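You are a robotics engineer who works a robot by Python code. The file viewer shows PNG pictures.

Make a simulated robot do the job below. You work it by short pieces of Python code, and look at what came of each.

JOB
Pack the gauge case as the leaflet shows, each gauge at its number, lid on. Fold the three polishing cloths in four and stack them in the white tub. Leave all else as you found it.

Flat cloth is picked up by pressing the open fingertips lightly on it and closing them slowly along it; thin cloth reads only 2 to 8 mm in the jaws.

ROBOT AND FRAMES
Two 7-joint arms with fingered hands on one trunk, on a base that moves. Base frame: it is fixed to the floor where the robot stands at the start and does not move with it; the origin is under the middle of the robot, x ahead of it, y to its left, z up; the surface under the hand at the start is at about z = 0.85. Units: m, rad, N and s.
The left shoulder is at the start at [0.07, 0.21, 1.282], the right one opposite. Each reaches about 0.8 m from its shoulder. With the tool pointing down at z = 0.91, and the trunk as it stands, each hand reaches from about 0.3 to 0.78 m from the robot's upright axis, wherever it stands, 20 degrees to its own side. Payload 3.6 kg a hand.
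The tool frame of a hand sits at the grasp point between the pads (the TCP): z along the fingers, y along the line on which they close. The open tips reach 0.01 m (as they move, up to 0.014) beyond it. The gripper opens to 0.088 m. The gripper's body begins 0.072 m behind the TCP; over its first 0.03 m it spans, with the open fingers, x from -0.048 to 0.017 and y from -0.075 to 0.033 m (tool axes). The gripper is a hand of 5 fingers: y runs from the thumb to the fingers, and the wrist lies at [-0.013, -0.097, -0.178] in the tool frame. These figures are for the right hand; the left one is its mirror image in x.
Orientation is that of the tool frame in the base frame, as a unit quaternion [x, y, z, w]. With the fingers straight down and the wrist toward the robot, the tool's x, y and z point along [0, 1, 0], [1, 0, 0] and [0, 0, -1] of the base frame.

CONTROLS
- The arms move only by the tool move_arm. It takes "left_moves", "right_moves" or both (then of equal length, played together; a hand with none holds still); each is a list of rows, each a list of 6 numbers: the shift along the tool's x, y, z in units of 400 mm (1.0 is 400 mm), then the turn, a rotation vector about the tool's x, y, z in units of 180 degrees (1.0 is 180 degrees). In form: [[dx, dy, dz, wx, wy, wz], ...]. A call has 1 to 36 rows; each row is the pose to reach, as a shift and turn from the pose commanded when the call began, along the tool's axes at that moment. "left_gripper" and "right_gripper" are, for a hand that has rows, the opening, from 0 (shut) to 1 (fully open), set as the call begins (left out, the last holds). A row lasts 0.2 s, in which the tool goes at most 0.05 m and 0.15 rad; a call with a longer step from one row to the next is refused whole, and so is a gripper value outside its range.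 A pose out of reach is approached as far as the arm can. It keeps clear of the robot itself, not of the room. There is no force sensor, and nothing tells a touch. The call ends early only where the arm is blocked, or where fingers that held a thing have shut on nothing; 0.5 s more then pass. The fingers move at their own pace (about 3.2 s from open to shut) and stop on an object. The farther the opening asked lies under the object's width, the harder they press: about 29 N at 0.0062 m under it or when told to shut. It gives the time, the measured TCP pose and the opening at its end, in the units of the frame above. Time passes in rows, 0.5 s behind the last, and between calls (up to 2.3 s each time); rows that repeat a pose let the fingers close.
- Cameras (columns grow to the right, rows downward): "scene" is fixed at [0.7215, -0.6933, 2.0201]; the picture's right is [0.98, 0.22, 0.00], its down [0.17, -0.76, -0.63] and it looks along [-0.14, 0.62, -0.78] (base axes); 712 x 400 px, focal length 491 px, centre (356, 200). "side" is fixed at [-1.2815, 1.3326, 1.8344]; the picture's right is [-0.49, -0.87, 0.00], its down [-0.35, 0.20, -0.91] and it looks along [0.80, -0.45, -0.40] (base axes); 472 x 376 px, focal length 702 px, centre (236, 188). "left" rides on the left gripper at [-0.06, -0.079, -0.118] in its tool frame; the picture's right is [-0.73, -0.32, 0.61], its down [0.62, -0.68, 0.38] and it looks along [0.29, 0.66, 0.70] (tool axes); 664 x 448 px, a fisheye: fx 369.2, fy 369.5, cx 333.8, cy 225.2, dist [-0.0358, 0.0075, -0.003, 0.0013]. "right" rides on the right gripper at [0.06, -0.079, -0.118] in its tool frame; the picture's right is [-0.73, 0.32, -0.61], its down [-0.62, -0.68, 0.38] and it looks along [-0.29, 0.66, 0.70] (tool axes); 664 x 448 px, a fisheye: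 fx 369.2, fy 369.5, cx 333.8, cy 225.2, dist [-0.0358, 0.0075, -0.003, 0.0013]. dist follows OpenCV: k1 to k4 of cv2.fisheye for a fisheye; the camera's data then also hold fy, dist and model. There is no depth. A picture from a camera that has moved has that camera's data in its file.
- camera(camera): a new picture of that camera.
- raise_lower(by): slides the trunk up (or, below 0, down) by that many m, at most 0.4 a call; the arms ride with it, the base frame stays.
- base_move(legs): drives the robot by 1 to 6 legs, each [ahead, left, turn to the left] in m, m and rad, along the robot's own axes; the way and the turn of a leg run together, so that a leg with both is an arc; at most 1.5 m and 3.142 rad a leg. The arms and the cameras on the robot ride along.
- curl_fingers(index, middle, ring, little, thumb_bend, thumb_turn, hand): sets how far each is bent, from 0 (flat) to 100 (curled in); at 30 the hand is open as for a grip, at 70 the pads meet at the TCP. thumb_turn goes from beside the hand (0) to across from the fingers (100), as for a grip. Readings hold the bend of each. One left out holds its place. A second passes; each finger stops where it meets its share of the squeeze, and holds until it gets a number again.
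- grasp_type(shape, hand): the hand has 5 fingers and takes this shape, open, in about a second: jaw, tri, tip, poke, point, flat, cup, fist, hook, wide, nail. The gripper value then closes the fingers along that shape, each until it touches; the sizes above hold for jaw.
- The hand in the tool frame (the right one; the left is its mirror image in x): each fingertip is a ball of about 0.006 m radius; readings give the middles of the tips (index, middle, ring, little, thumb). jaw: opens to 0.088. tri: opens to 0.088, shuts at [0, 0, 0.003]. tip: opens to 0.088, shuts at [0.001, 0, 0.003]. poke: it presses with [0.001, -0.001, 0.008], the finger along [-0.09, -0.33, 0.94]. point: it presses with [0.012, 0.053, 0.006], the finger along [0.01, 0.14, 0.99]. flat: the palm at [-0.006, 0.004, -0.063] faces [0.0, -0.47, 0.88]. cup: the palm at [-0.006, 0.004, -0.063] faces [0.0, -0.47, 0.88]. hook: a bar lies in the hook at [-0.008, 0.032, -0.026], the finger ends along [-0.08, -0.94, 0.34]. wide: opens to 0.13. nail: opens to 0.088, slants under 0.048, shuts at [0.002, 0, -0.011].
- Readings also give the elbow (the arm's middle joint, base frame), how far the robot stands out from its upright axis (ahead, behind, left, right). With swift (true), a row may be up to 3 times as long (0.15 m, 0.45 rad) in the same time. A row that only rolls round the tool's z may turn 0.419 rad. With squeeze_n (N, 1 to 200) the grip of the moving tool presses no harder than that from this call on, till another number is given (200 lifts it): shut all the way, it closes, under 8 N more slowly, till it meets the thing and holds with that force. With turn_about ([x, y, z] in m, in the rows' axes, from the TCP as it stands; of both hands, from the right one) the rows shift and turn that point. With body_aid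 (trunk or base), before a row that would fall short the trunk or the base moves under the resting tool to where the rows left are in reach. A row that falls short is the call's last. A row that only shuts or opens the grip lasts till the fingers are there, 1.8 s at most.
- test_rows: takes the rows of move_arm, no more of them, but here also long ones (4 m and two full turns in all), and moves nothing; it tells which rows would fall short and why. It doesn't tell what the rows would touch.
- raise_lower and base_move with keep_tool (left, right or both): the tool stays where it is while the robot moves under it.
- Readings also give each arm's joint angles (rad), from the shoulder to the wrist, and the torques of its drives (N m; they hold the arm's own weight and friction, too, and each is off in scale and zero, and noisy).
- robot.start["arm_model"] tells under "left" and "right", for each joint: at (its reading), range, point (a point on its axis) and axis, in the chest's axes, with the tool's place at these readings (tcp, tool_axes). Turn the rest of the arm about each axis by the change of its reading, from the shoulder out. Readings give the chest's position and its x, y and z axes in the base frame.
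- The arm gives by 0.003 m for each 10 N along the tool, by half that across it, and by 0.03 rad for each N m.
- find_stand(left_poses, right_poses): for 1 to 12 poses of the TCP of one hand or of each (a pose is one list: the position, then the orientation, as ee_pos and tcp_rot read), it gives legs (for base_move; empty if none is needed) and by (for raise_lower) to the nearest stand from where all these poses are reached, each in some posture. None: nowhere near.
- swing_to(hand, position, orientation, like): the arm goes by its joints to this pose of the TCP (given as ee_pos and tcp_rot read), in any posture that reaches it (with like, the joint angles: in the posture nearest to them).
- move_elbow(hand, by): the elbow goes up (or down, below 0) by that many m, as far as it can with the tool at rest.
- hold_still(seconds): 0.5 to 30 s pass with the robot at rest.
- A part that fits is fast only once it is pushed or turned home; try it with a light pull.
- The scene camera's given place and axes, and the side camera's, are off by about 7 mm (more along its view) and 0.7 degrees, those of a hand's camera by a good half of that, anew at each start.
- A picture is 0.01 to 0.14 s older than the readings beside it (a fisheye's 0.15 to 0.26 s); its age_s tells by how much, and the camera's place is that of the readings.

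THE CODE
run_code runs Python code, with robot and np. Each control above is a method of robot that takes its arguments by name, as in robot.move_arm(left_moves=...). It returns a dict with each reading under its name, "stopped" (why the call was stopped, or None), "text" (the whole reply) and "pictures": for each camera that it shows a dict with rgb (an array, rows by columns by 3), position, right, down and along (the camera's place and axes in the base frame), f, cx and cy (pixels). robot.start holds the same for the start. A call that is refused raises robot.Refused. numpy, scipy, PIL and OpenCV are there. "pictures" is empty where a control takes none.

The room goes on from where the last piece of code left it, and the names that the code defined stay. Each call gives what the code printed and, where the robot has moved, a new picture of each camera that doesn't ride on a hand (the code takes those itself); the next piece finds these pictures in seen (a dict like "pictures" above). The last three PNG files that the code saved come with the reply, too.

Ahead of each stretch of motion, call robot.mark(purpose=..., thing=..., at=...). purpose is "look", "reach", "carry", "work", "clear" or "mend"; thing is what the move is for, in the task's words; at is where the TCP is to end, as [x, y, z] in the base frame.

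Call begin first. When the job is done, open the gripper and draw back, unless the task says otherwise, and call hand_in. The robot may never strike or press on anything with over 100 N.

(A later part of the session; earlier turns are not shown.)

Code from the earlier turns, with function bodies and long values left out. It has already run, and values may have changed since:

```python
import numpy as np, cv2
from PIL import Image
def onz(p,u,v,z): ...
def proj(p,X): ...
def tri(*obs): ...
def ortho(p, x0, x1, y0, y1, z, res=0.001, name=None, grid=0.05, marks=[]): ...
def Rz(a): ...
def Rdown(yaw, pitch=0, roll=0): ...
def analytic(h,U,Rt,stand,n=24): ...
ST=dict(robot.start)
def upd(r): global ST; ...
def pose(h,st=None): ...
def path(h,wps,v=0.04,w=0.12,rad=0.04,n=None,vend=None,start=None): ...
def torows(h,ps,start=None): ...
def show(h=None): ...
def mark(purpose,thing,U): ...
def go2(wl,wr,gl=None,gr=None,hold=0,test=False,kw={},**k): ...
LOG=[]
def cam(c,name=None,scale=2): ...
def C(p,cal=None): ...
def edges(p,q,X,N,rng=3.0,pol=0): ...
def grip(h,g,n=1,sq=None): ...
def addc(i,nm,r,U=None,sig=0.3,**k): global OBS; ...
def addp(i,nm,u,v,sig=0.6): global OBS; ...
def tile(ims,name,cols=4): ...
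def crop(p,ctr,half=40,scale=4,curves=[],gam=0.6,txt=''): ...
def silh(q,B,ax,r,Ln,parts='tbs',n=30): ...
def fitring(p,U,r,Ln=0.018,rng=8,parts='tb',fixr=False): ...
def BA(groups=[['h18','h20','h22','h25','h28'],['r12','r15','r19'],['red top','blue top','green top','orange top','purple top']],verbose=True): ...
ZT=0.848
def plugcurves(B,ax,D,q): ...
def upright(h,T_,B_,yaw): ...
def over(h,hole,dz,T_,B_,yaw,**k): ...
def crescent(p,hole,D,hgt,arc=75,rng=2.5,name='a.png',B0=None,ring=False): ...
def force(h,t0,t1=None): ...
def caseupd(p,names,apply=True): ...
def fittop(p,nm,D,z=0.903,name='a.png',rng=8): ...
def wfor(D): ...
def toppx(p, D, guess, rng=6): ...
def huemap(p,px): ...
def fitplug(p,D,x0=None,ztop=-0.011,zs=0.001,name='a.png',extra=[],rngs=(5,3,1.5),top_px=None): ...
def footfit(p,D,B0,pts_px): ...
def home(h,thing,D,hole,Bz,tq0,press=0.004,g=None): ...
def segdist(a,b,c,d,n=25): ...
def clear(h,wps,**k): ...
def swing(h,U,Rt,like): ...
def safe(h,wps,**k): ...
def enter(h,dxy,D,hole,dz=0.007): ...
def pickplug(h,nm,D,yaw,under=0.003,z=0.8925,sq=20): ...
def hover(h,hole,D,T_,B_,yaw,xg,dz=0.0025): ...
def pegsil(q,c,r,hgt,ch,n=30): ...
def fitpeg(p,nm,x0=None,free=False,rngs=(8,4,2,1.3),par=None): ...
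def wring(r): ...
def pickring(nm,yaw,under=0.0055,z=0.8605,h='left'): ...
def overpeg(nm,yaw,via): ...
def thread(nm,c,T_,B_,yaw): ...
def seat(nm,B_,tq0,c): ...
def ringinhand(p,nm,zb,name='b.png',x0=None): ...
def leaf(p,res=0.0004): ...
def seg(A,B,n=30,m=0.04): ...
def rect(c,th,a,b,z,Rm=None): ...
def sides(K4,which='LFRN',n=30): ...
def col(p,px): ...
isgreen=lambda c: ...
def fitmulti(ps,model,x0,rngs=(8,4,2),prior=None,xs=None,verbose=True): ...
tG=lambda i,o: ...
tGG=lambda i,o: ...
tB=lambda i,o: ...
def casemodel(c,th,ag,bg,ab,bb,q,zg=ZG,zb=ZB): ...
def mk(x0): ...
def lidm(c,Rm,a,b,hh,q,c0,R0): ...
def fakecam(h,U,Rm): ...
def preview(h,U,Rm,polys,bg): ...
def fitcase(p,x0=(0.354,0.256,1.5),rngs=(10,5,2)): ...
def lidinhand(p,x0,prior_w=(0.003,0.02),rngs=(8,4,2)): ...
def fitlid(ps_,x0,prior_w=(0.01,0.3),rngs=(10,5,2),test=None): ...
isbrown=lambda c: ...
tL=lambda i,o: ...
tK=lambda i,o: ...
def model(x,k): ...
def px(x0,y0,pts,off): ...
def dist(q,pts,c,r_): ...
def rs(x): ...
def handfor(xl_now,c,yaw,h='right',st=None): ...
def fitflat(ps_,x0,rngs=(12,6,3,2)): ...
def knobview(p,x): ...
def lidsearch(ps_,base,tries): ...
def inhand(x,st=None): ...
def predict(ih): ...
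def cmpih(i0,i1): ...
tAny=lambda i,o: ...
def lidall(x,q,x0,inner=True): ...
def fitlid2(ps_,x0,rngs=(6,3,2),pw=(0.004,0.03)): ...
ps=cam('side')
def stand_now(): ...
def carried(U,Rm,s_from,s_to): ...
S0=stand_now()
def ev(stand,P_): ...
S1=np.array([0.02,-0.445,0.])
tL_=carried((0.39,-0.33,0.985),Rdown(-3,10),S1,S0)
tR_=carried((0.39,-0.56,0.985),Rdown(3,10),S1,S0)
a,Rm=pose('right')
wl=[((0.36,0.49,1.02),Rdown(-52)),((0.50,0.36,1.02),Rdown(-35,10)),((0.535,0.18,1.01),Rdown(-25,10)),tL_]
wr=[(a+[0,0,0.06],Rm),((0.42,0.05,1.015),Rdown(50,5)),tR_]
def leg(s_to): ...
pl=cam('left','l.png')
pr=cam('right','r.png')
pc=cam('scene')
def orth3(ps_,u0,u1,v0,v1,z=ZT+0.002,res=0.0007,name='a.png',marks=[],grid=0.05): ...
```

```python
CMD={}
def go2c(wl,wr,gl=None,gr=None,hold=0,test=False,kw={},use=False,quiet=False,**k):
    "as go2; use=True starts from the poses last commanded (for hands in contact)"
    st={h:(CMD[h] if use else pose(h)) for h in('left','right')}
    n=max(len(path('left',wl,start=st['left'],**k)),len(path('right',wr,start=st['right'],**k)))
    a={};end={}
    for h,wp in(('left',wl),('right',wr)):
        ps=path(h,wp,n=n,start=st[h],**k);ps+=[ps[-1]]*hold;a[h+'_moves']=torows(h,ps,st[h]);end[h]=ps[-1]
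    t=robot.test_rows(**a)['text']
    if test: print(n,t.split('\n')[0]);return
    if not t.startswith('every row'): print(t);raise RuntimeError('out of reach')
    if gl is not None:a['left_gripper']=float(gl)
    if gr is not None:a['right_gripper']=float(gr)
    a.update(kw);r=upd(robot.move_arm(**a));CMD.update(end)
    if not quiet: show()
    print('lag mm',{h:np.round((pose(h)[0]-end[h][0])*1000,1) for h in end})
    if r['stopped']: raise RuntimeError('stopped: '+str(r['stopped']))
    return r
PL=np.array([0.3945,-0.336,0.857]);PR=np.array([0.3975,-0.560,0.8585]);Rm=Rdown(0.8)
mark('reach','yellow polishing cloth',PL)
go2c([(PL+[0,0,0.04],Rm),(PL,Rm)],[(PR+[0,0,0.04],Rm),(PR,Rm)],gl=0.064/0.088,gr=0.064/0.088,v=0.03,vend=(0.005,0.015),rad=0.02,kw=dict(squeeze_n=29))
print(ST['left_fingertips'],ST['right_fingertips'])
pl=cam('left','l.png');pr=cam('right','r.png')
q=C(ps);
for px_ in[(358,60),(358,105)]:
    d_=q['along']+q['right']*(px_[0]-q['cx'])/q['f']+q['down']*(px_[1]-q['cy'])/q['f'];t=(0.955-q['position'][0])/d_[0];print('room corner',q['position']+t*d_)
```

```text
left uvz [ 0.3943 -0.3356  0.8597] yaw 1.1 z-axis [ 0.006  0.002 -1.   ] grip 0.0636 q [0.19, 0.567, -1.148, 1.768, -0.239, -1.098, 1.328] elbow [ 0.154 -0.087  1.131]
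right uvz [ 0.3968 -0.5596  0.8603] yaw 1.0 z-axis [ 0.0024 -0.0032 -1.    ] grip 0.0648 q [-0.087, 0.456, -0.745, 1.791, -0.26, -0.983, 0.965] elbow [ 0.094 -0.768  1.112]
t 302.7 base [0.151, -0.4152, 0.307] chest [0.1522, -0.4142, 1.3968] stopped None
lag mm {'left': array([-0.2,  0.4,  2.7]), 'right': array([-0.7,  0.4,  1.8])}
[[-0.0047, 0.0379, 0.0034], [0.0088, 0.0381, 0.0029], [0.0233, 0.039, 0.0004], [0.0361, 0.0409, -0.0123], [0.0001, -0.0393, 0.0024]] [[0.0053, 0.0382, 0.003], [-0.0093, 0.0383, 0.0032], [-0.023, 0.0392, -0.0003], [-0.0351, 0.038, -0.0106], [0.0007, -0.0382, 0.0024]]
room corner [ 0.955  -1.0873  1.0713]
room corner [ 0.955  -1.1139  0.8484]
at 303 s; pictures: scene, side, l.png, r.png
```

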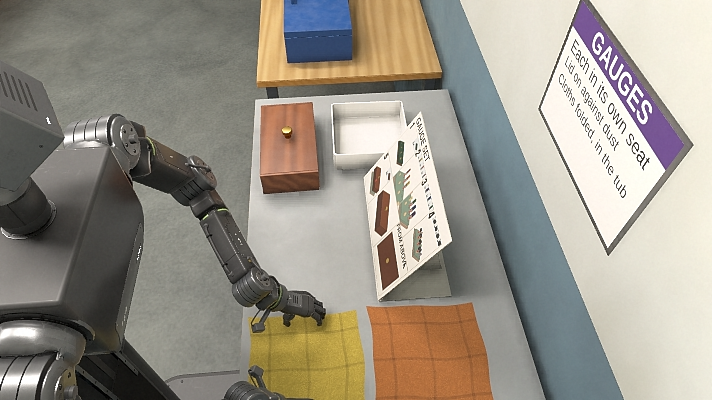

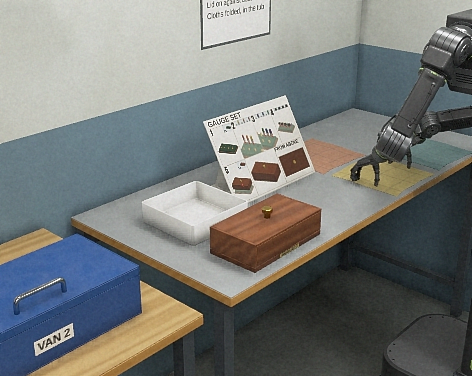

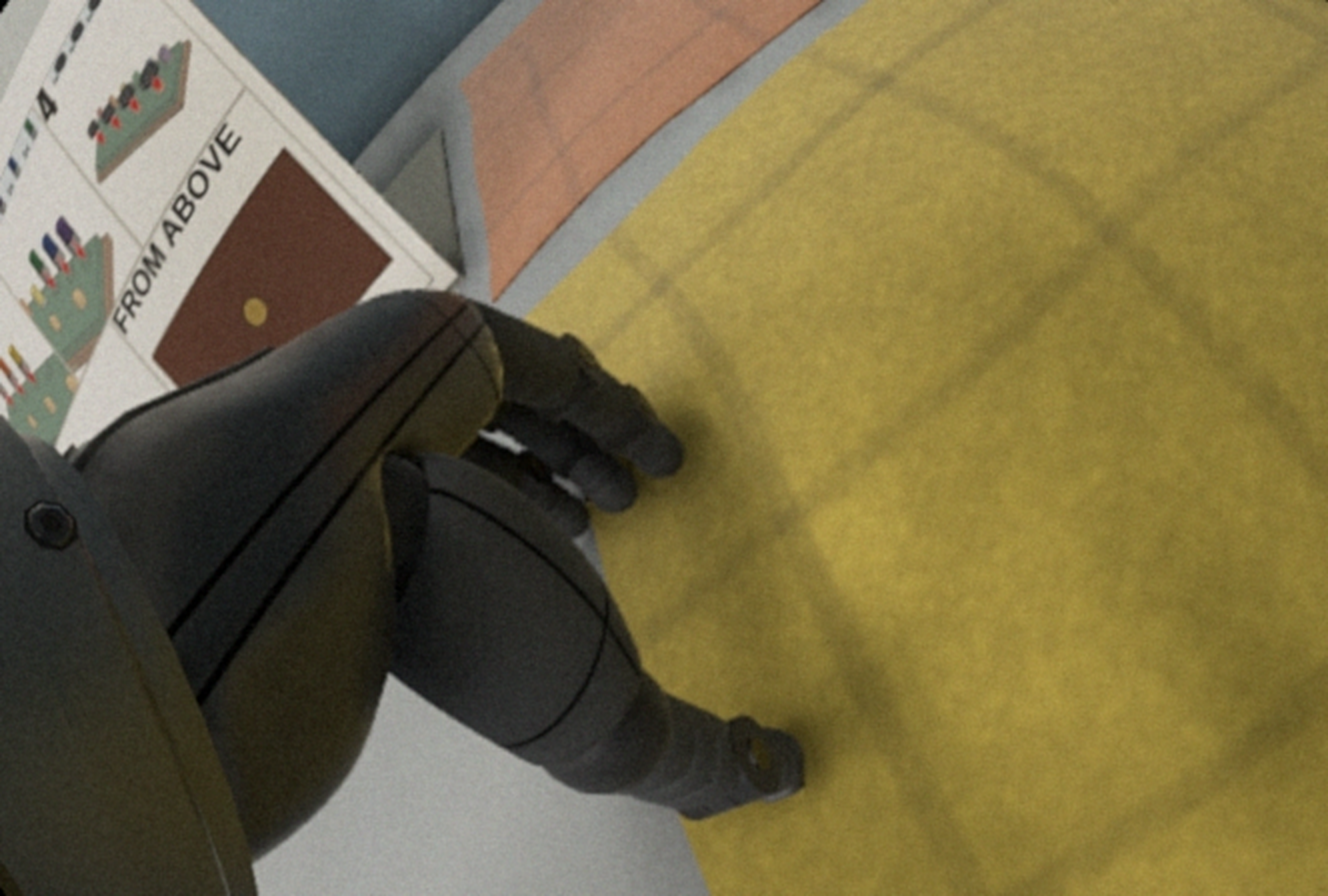

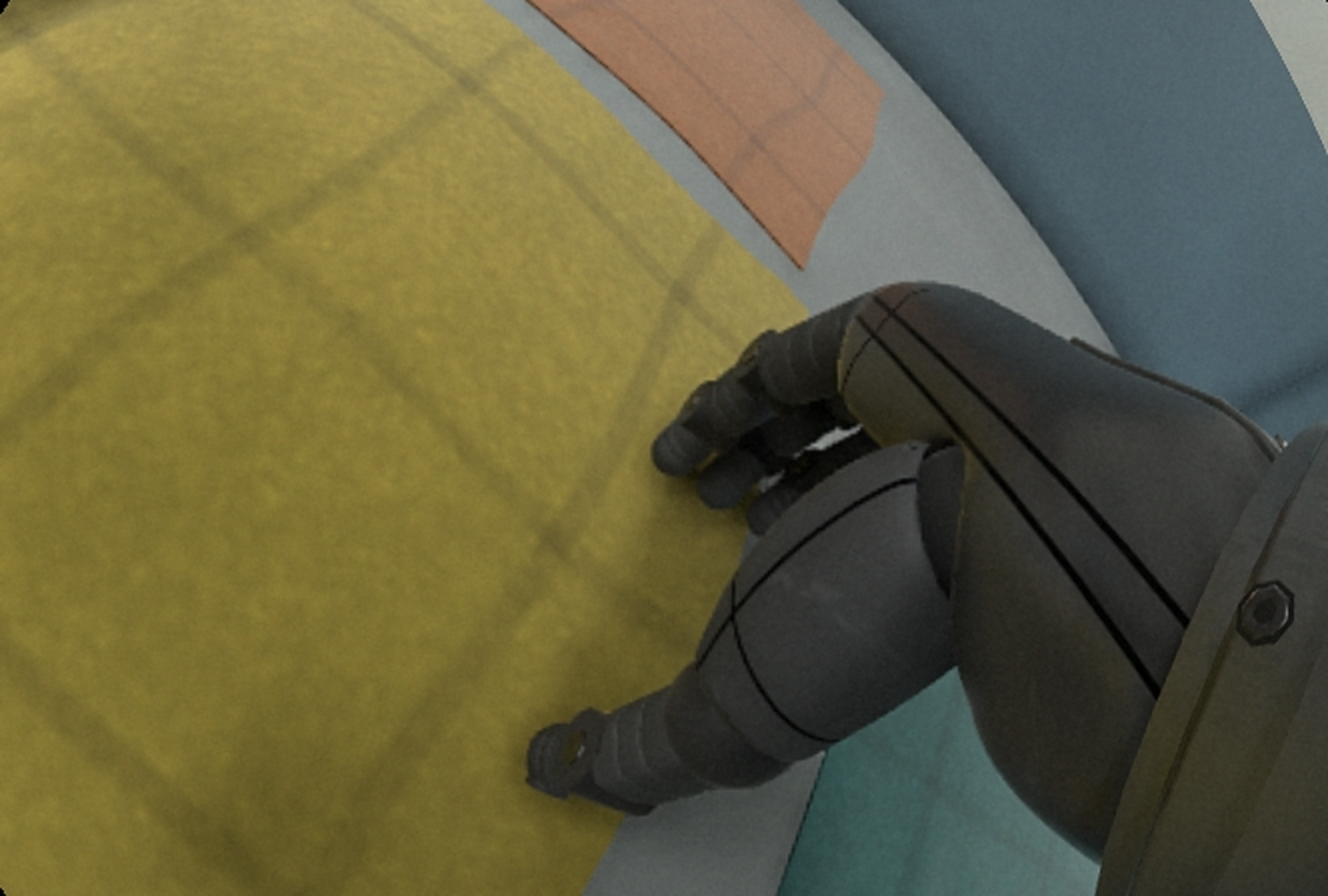

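```python
def grip2(g,n=2,**kw):
    r=upd(robot.move_arm(left_moves=[[0.]*6]*n,right_moves=[[0.]*6]*n,left_gripper=float(g),right_gripper=float(g),**kw));show()
    for h in('left','right'): print(h,[ST[h+'_fingertips'][i] for i in(0,1,2,4)])
    return r
mark('work','yellow polishing cloth',PL)
grip2(0)
pl=cam('left','l.png');pr=cam('right','r.png');pc=cam('scene');ps=cam('side')
tile([crop(pc,(305,350),(70,50),7,[],0.9),crop(ps,(385,170),(70,50),7,[],0.9)],'a.png',2)
```

```text
left uvz [ 0.3939 -0.3356  0.8605] yaw 1.1 z-axis [ 0.004 -0.002 -1.   ] grip 0.0 q [0.192, 0.569, -1.148, 1.772, -0.232, -1.1, 1.326] elbow [ 0.155 -0.086  1.131]
right uvz [ 0.3962 -0.559   0.8606] yaw 1.0 z-axis [-0.0004 -0.0028 -1.    ] grip 0.0 q [-0.087, 0.456, -0.745, 1.792, -0.257, -0.986, 0.965] elbow [ 0.094 -0.768  1.112]
t 306.8 base [0.151, -0.4152, 0.307] chest [0.1516, -0.4141, 1.3966] stopped None
left [[-0.005, 0.005, 0.0047], [0.008, 0.0033, 0.0029], [0.0235, -0.0015, 0.0018], [-0.0004, -0.0063, 0.0021]]
right [[0.0047, 0.0031, 0.0035], [-0.0085, 0.003, 0.0023], [-0.0228, -0.0006, 0.0007], [0.0004, -0.0054, 0.0019]]
at 307 s; pictures: scene, side, l.png, r.png, a.png
```

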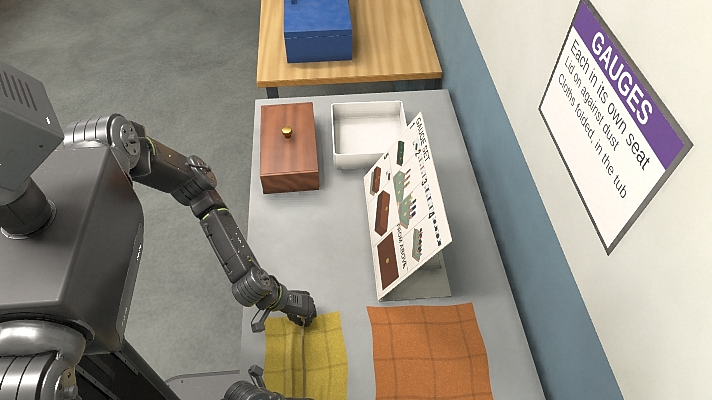

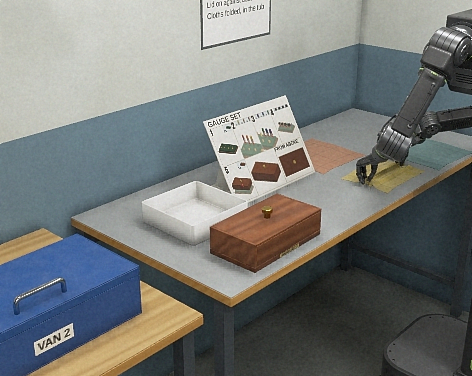

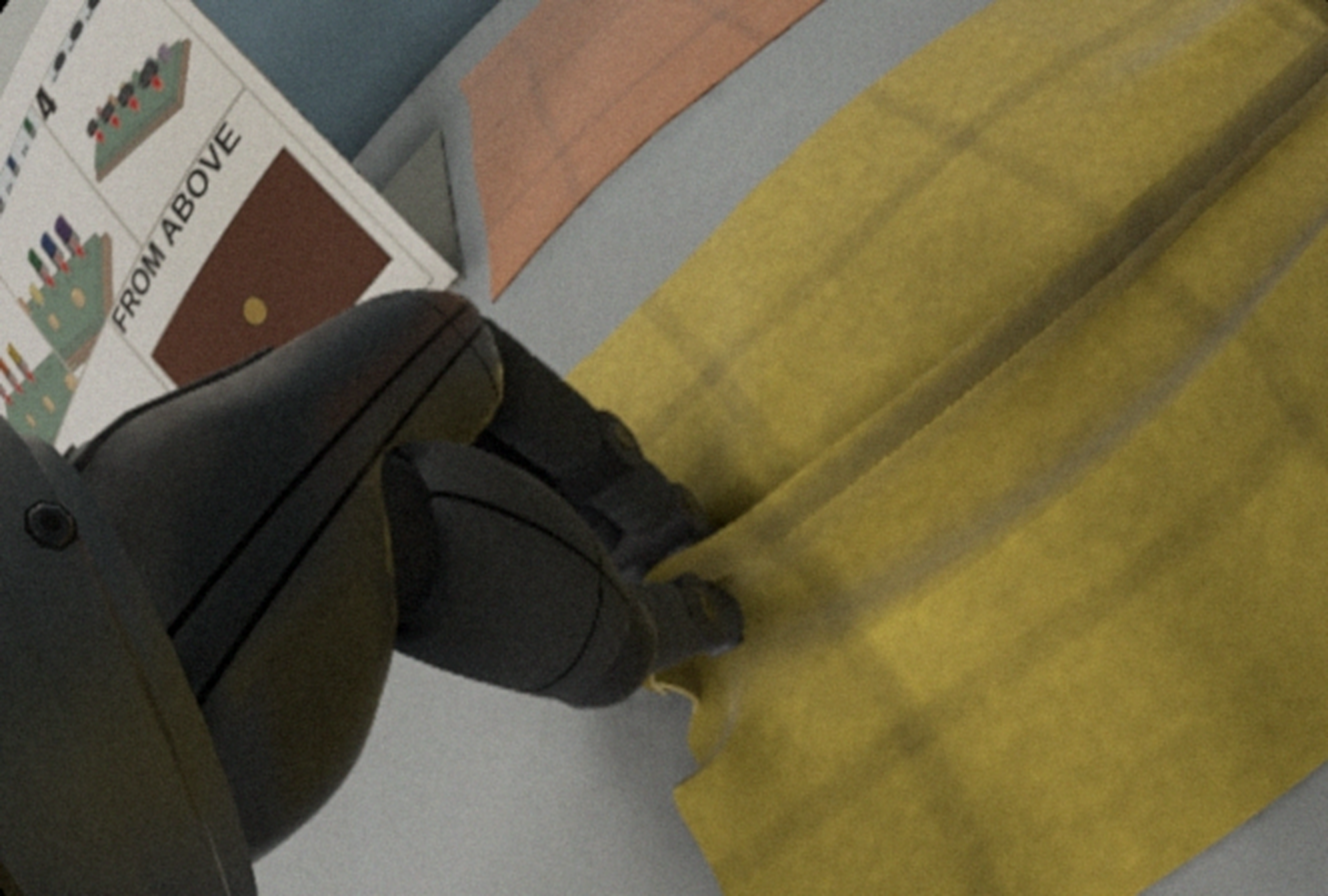

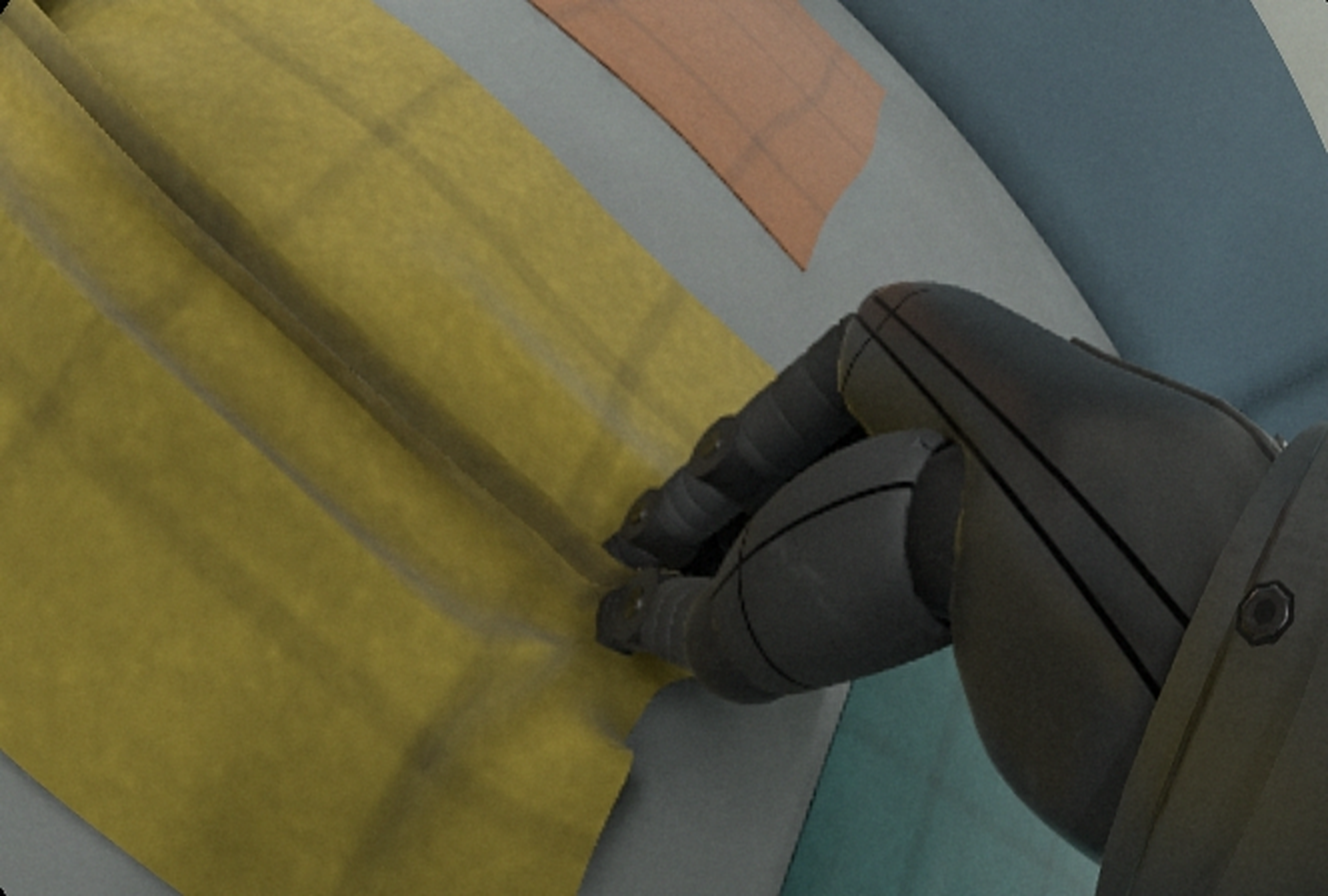

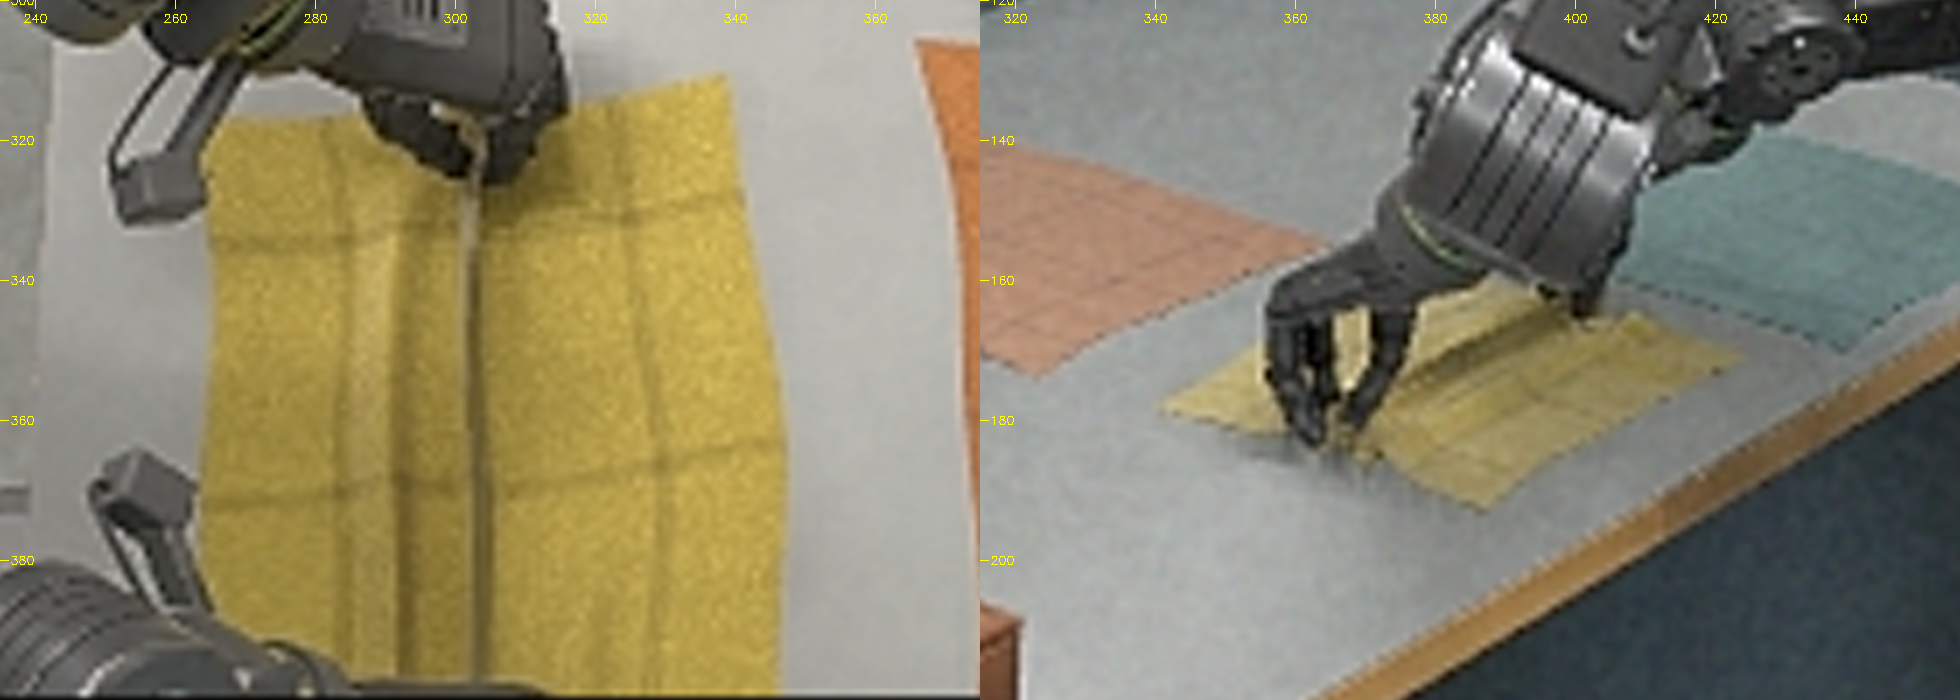

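```python
R20=Rdown(0.8,22)
go2c([(PL+[0.0,0,0.10],Rdown(0.8,10)),(PL+[0.02,0,0.16],R20)],[(PR+[0.0,0,0.10],Rdown(0.8,10)),(PR+[0.02,0,0.16],R20)],use=True,test=True)
go2c([(PL+[0,0,0.05],Rdown(0.8,3))],[(PR+[0,0,0.049],Rdown(0.8,3))],use=True,v=0.012)
def look(names=True):
    global pl,pr,pc,ps
    pl=cam('left','l.png');pr=cam('right','r.png');pc=cam('scene');ps=cam('side')
    c_=(pose('left')[0]+pose('right')[0])/2;c_[2]=0.89
    return c_
def wide(c_,name='a.png'):
    a=np.clip(proj(C(pc),c_),(70,55),(642,345));b=np.clip(proj(C(ps),c_),(70,55),(402,321))
    tile([crop(pc,tuple(a),(70,55),7,[],0.9),crop(ps,tuple(b),(70,55),7,[],0.9)],name,2)
wide(look())
```

```text
6 every row is in reach
left uvz [ 0.3945 -0.3357  0.9071] yaw 0.9 z-axis [ 0.0496 -0.0027 -0.9988] grip 0.0 q [0.195, 0.627, -1.141, 1.951, -0.243, -1.21, 1.311] elbow [ 0.154 -0.071  1.14 ]
right uvz [ 0.3974 -0.5594  0.9079] yaw 0.9 z-axis [ 0.0484 -0.0011 -0.9988] grip 0.0 q [-0.12, 0.494, -0.719, 1.974, -0.267, -1.086, 0.942] elbow [ 0.085 -0.779  1.117]
t 308.6 base [0.151, -0.4152, 0.307] chest [0.1533, -0.4137, 1.3965] stopped None
lag mm {'left': array([-0. ,  0.3,  0.1]), 'right': array([-0.1,  0.6,  0.4])}
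at 309 s; pictures: scene, side, l.png, r.png, a.png
```

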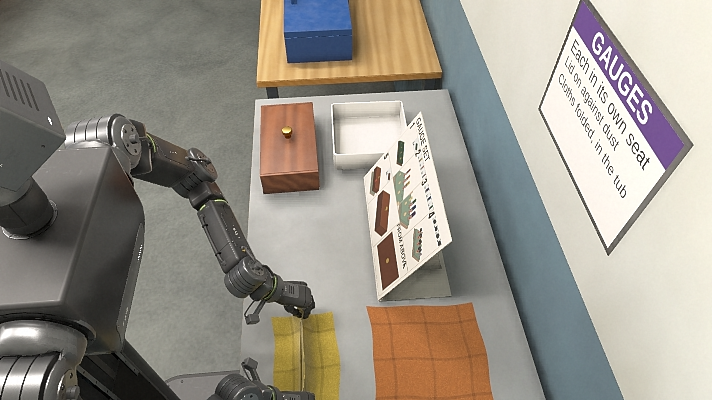

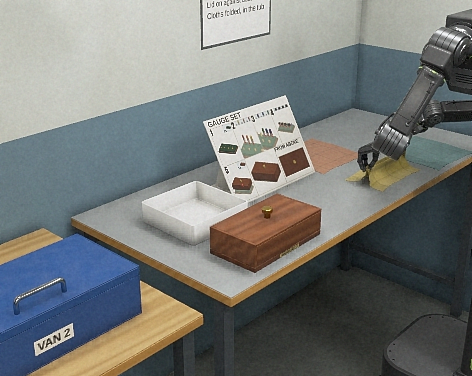

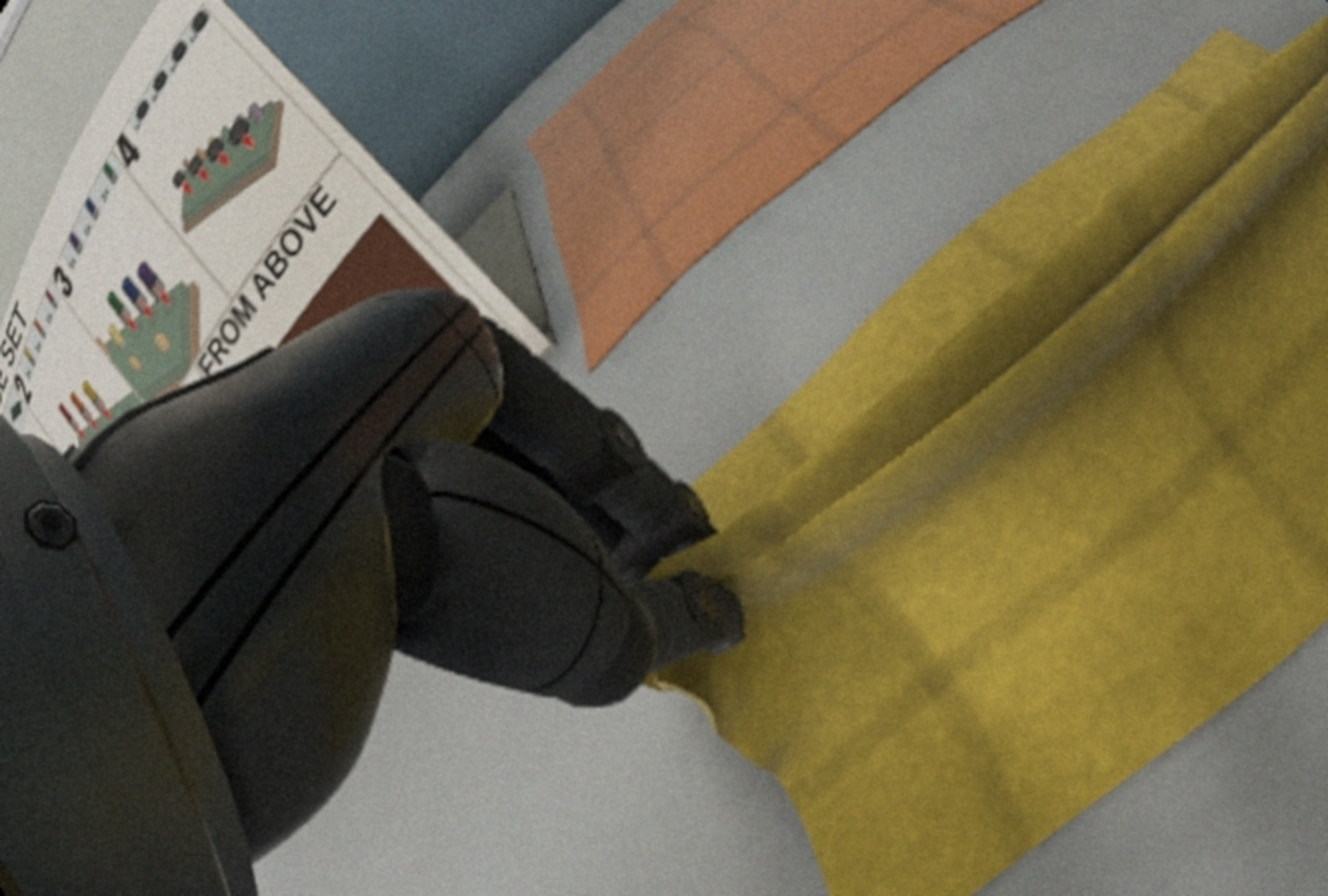

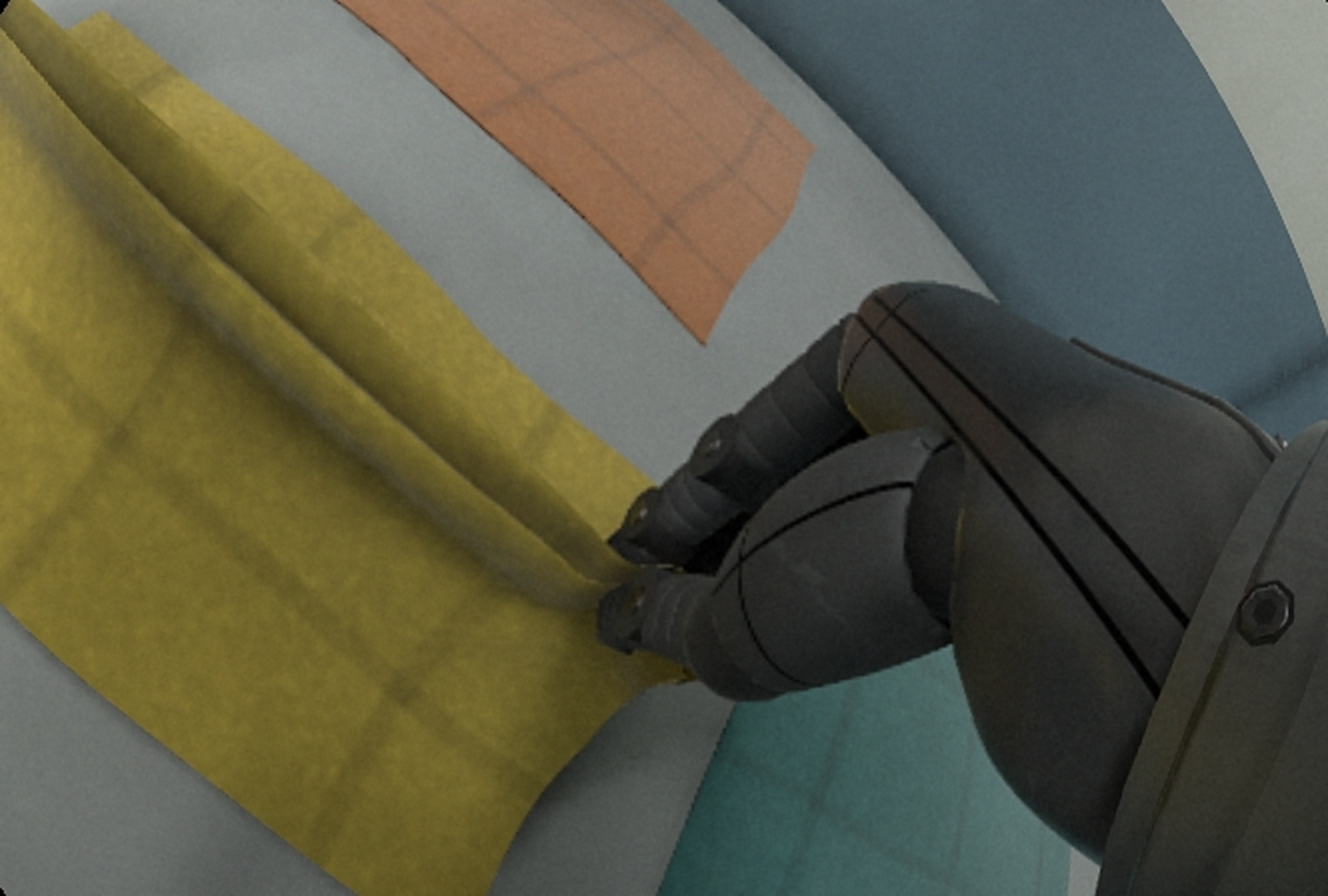

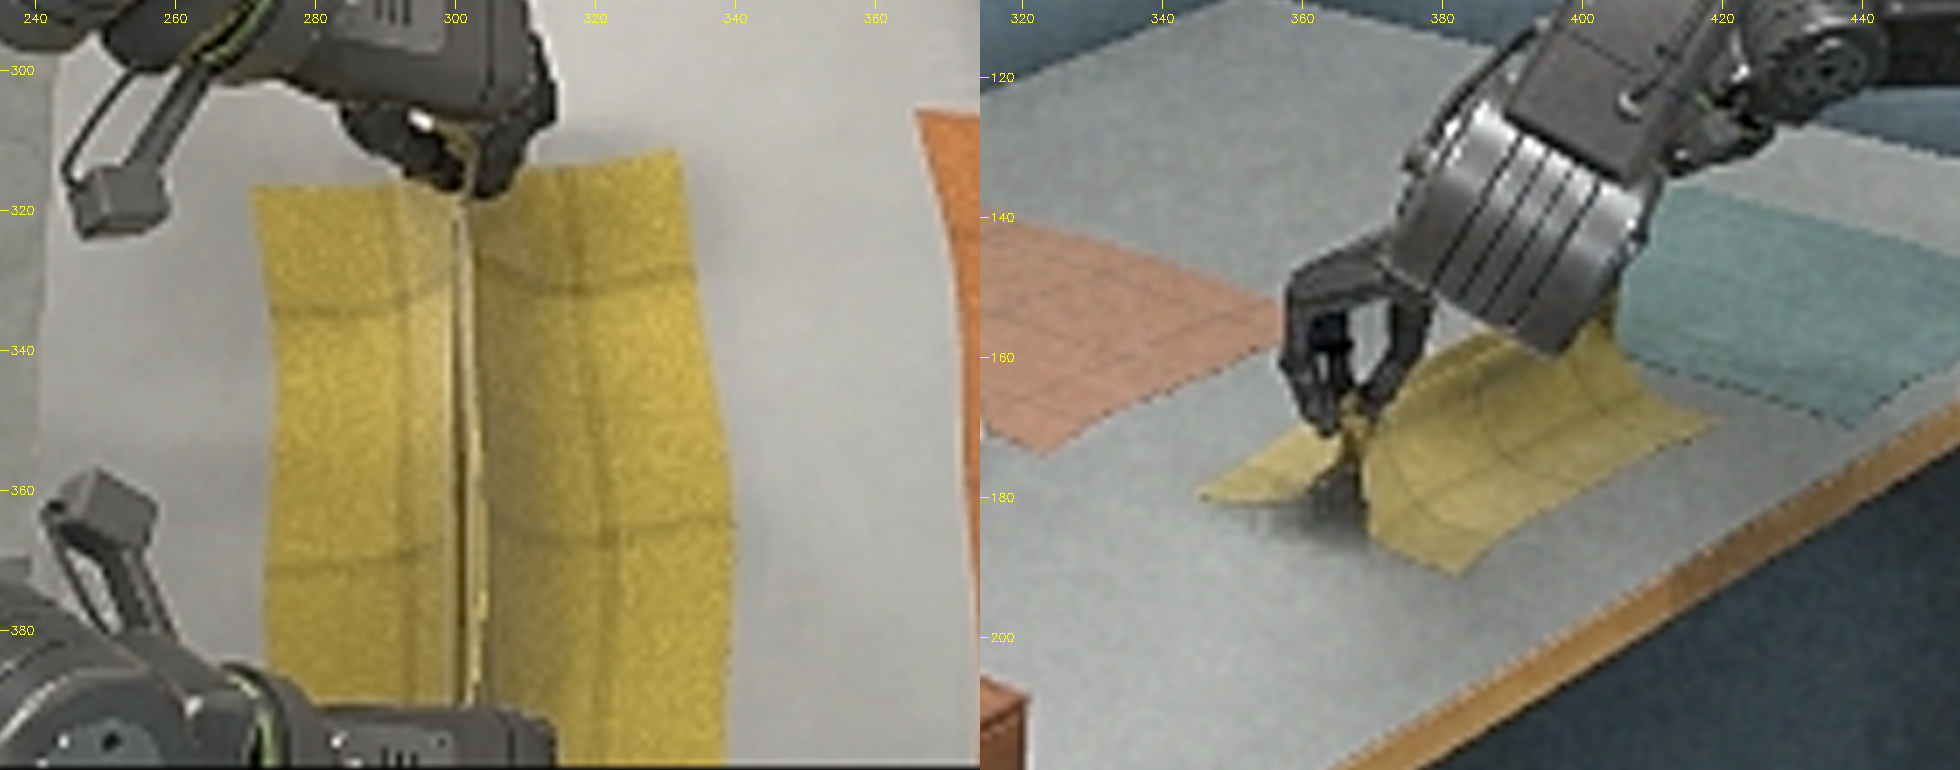

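```python
mark('carry','yellow polishing cloth',(0.38,0.01,0.868))
R15=Rdown(0.8,16)
go2c([(PL+[0.01,0.001,0.135],R15)],[(PR+[0.01,-0.001,0.134],R15)],use=True,v=0.02,hold=1)
wide(look())
```

```text
left uvz [ 0.4041 -0.3346  0.9923] yaw 0.8 z-axis [ 0.2733  0.002  -0.9619] grip 0.0 q [0.098, 0.658, -1.044, 2.197, -0.461, -1.295, 1.255] elbow [ 0.131 -0.062  1.142]
right uvz [ 0.407  -0.5599  0.993 ] yaw 0.9 z-axis [ 0.2737  0.0051 -0.9618] grip 0.0 q [-0.178, 0.55, -0.705, 2.22, -0.454, -1.122, 0.988] elbow [ 0.071 -0.794  1.126]
t 310.3 base [0.151, -0.4152, 0.307] chest [0.1531, -0.4137, 1.3971] stopped None
lag mm {'left': array([-0.4,  0.4,  0.3]), 'right': array([-0.5,  1.1,  0.5])}
at 312 s; pictures: scene, side, l.png, r.png, a.png
```

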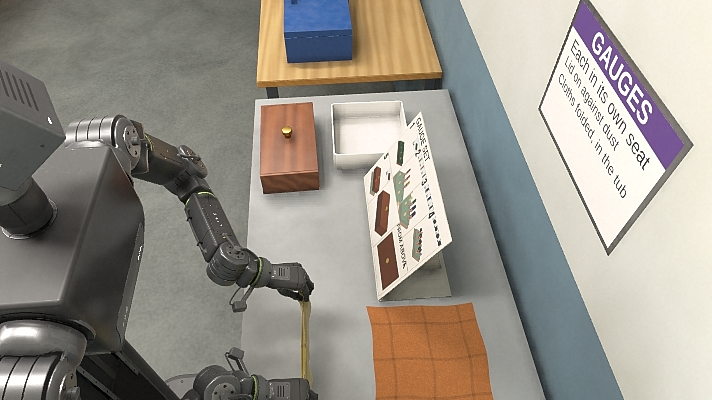

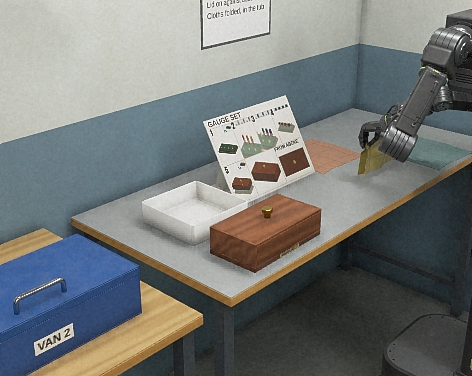

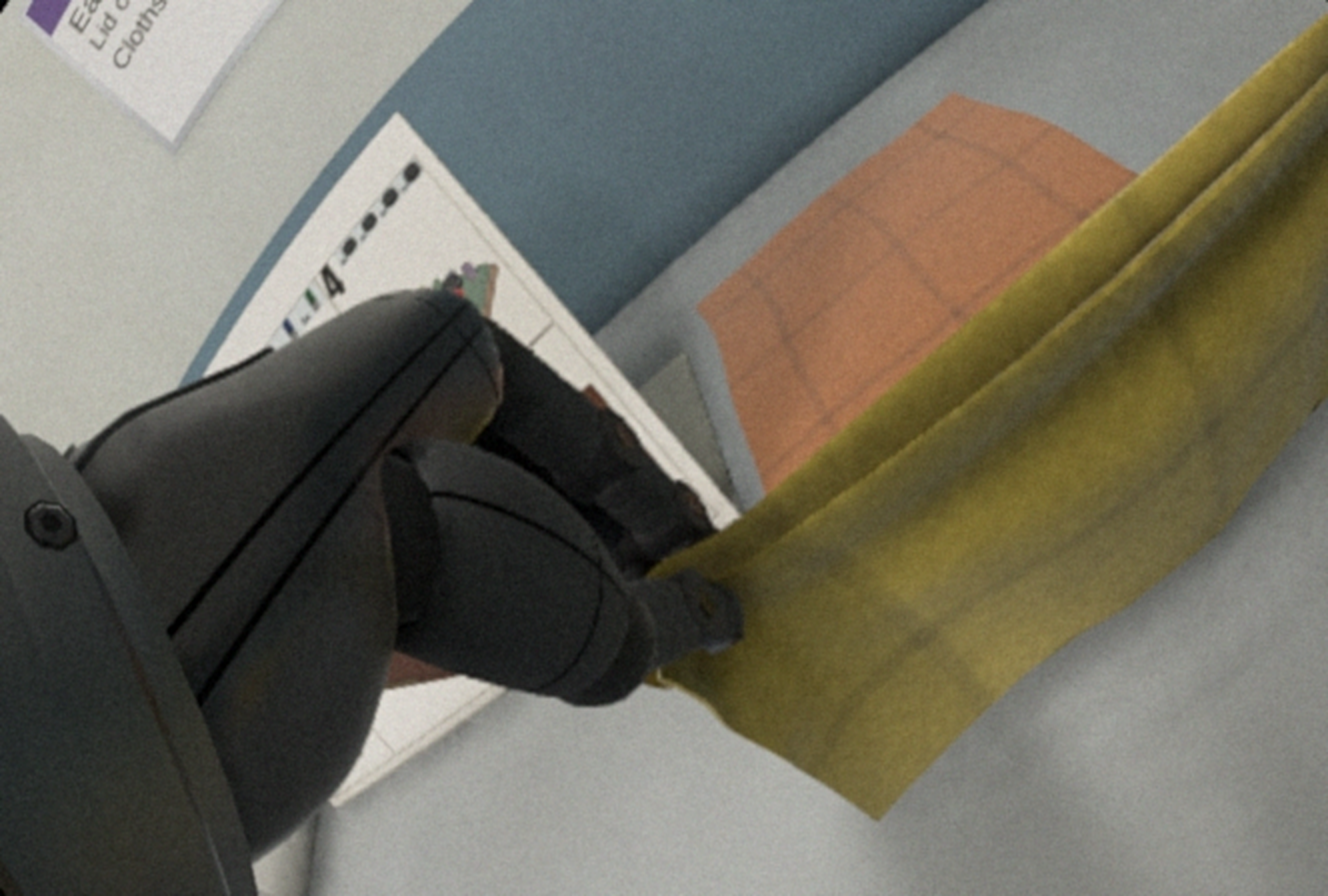

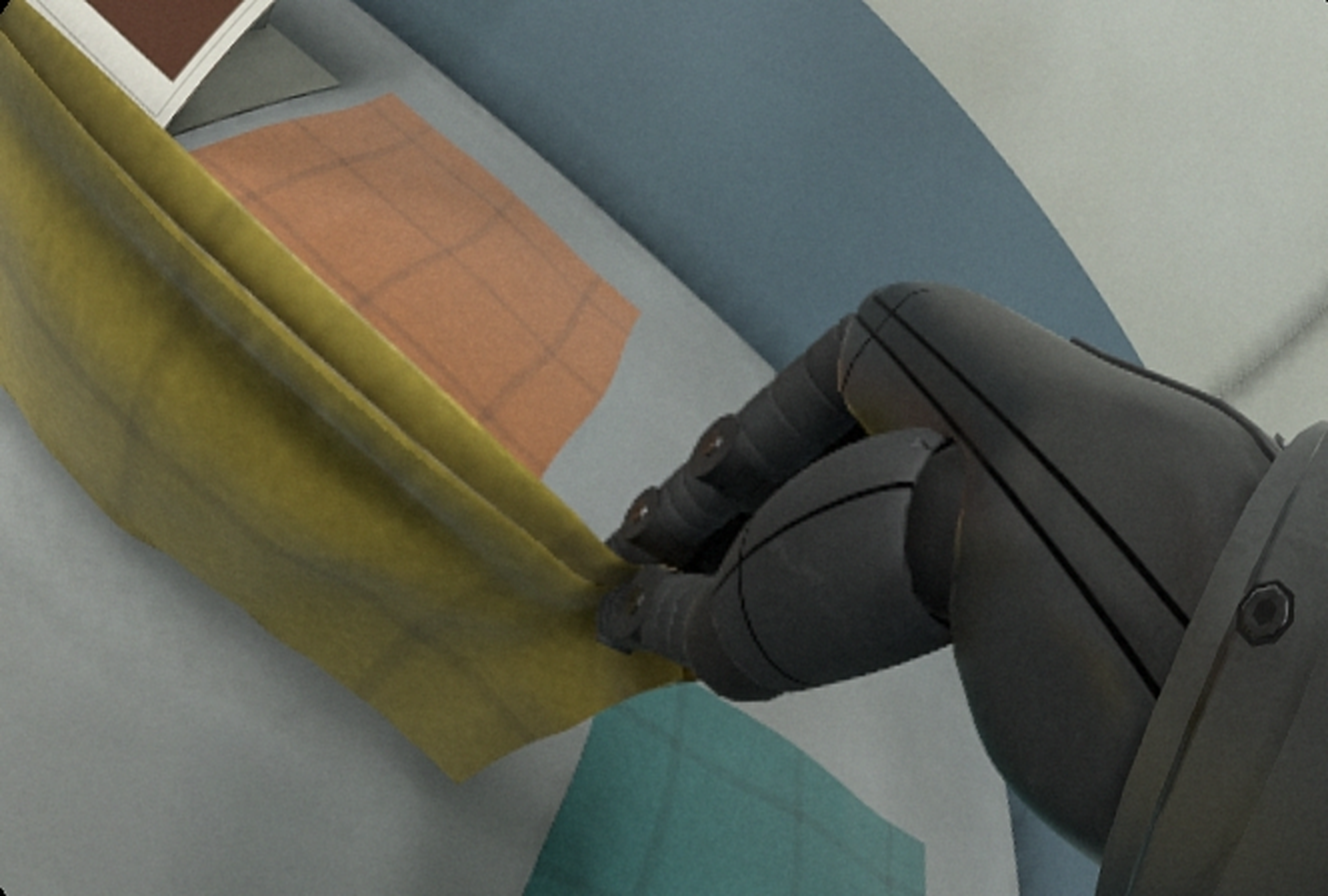

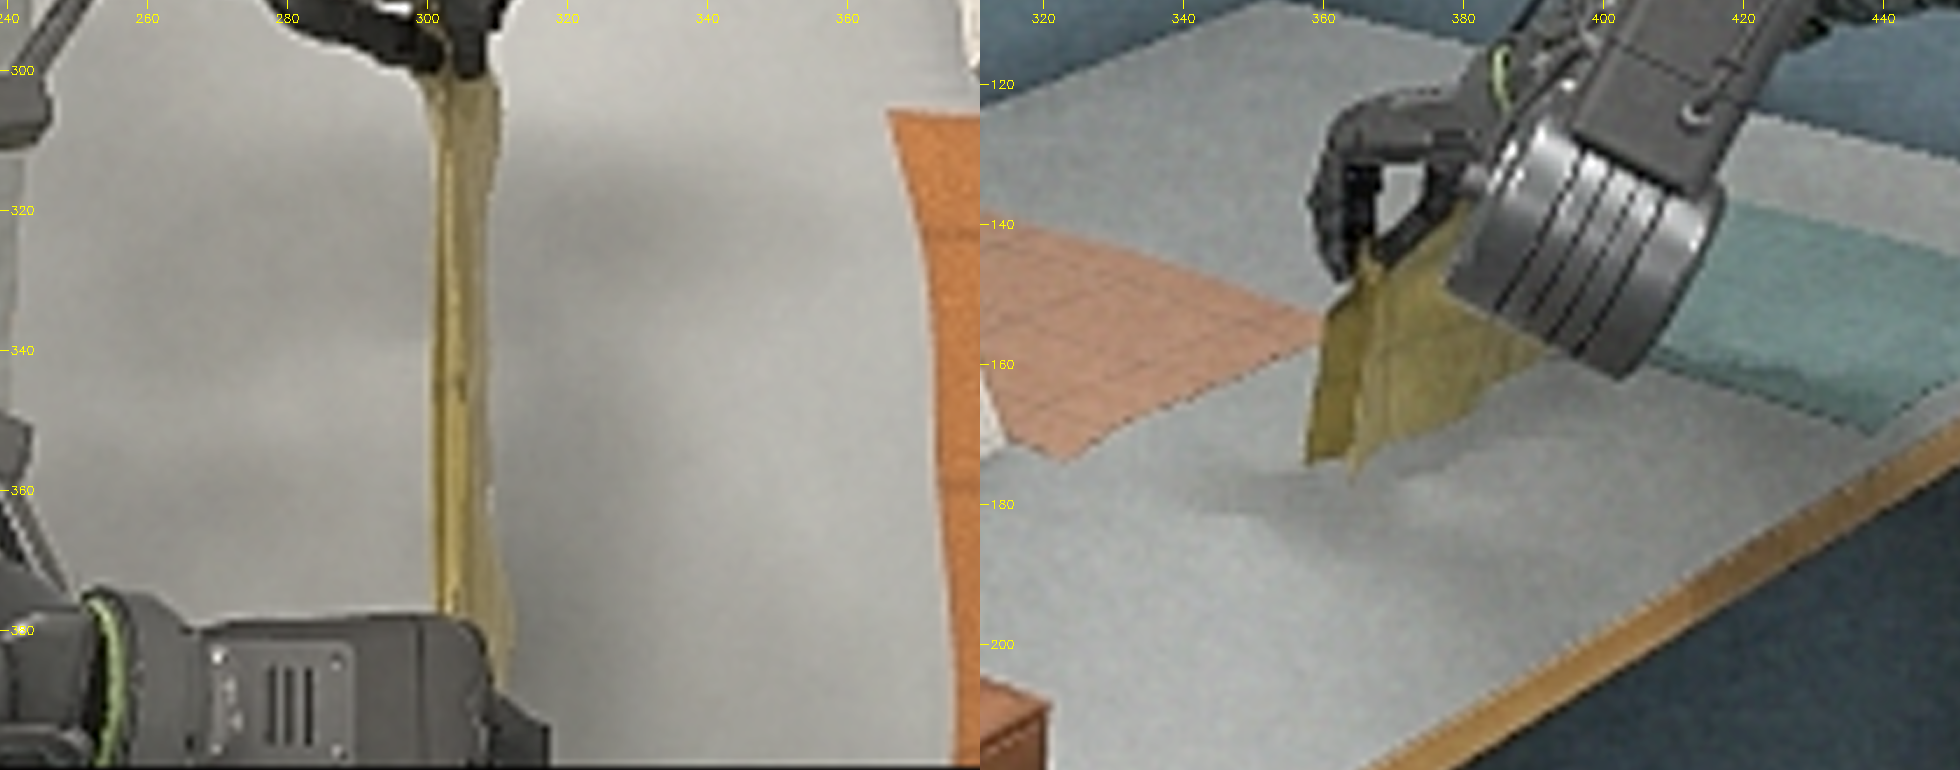

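```python
print(tri((C(pl),439,410),(C(ps),364.3,177)))
def ray(q,u_,v_):
    a=onz(q,u_,v_,0.5);return (a-q['position'])/np.linalg.norm(a-q['position'])
def onplane(q,u_,v_,k,val):
    d_=ray(q,u_,v_);return q['position']+d_*(val-q['position'][k])/d_[k]
print('far layer corner',onplane(C(ps),357.8,174.2,1,-0.31),'near',onplane(C(ps),364.3,177,1,-0.31),'right near corner',onplane(C(pr),230,390,1,-0.583))
def laywp(h,back,zend,pitch=8,drop0=0.03):
    a,Rm=CMD[h];yaw=np.degrees(np.arctan2(Rm[1,1],Rm[0,1]));f_=Rz(yaw)@[1,0,0.]
    return [(a-f_*0.012-[0,0,drop0],Rm),(a-f_*0.06-[0,0,drop0+0.03],Rdown(yaw,14)),(np.r_[(a-f_*back)[:2],zend],Rdown(yaw,pitch))]
for back in(0.13,0.16): go2c(laywp('left',back,0.868),laywp('right',back,0.868),use=True,test=True,v=0.015)
```

```text
(array([ 0.3883, -0.3129,  0.8815]), [0.0001, 0.0001])
Traceback (most recent call last):
  File "code151", line 3, in ray
    a=onz(q,u_,v_,0.5);return (a-q['position'])/np.linalg.norm(a-q['position'])
  File "code2", line 18, in onz
    o,d=ray(p,u,v); return o+d*(z-o[2])/d[2]
        ~~~^^^^^^^
  File "code151", line 3, in ray
    a=onz(q,u_,v_,0.5);return (a-q['position'])/np.linalg.norm(a-q['position'])
  File "code2", line 18, in onz
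    o,d=ray(p,u,v); return o+d*(z-o[2])/d[2]
        ~~~^^^^^^^
RecursionError: maximum recursion depth exceeded
at 312 s; pictures: none, as the robot has not moved
```

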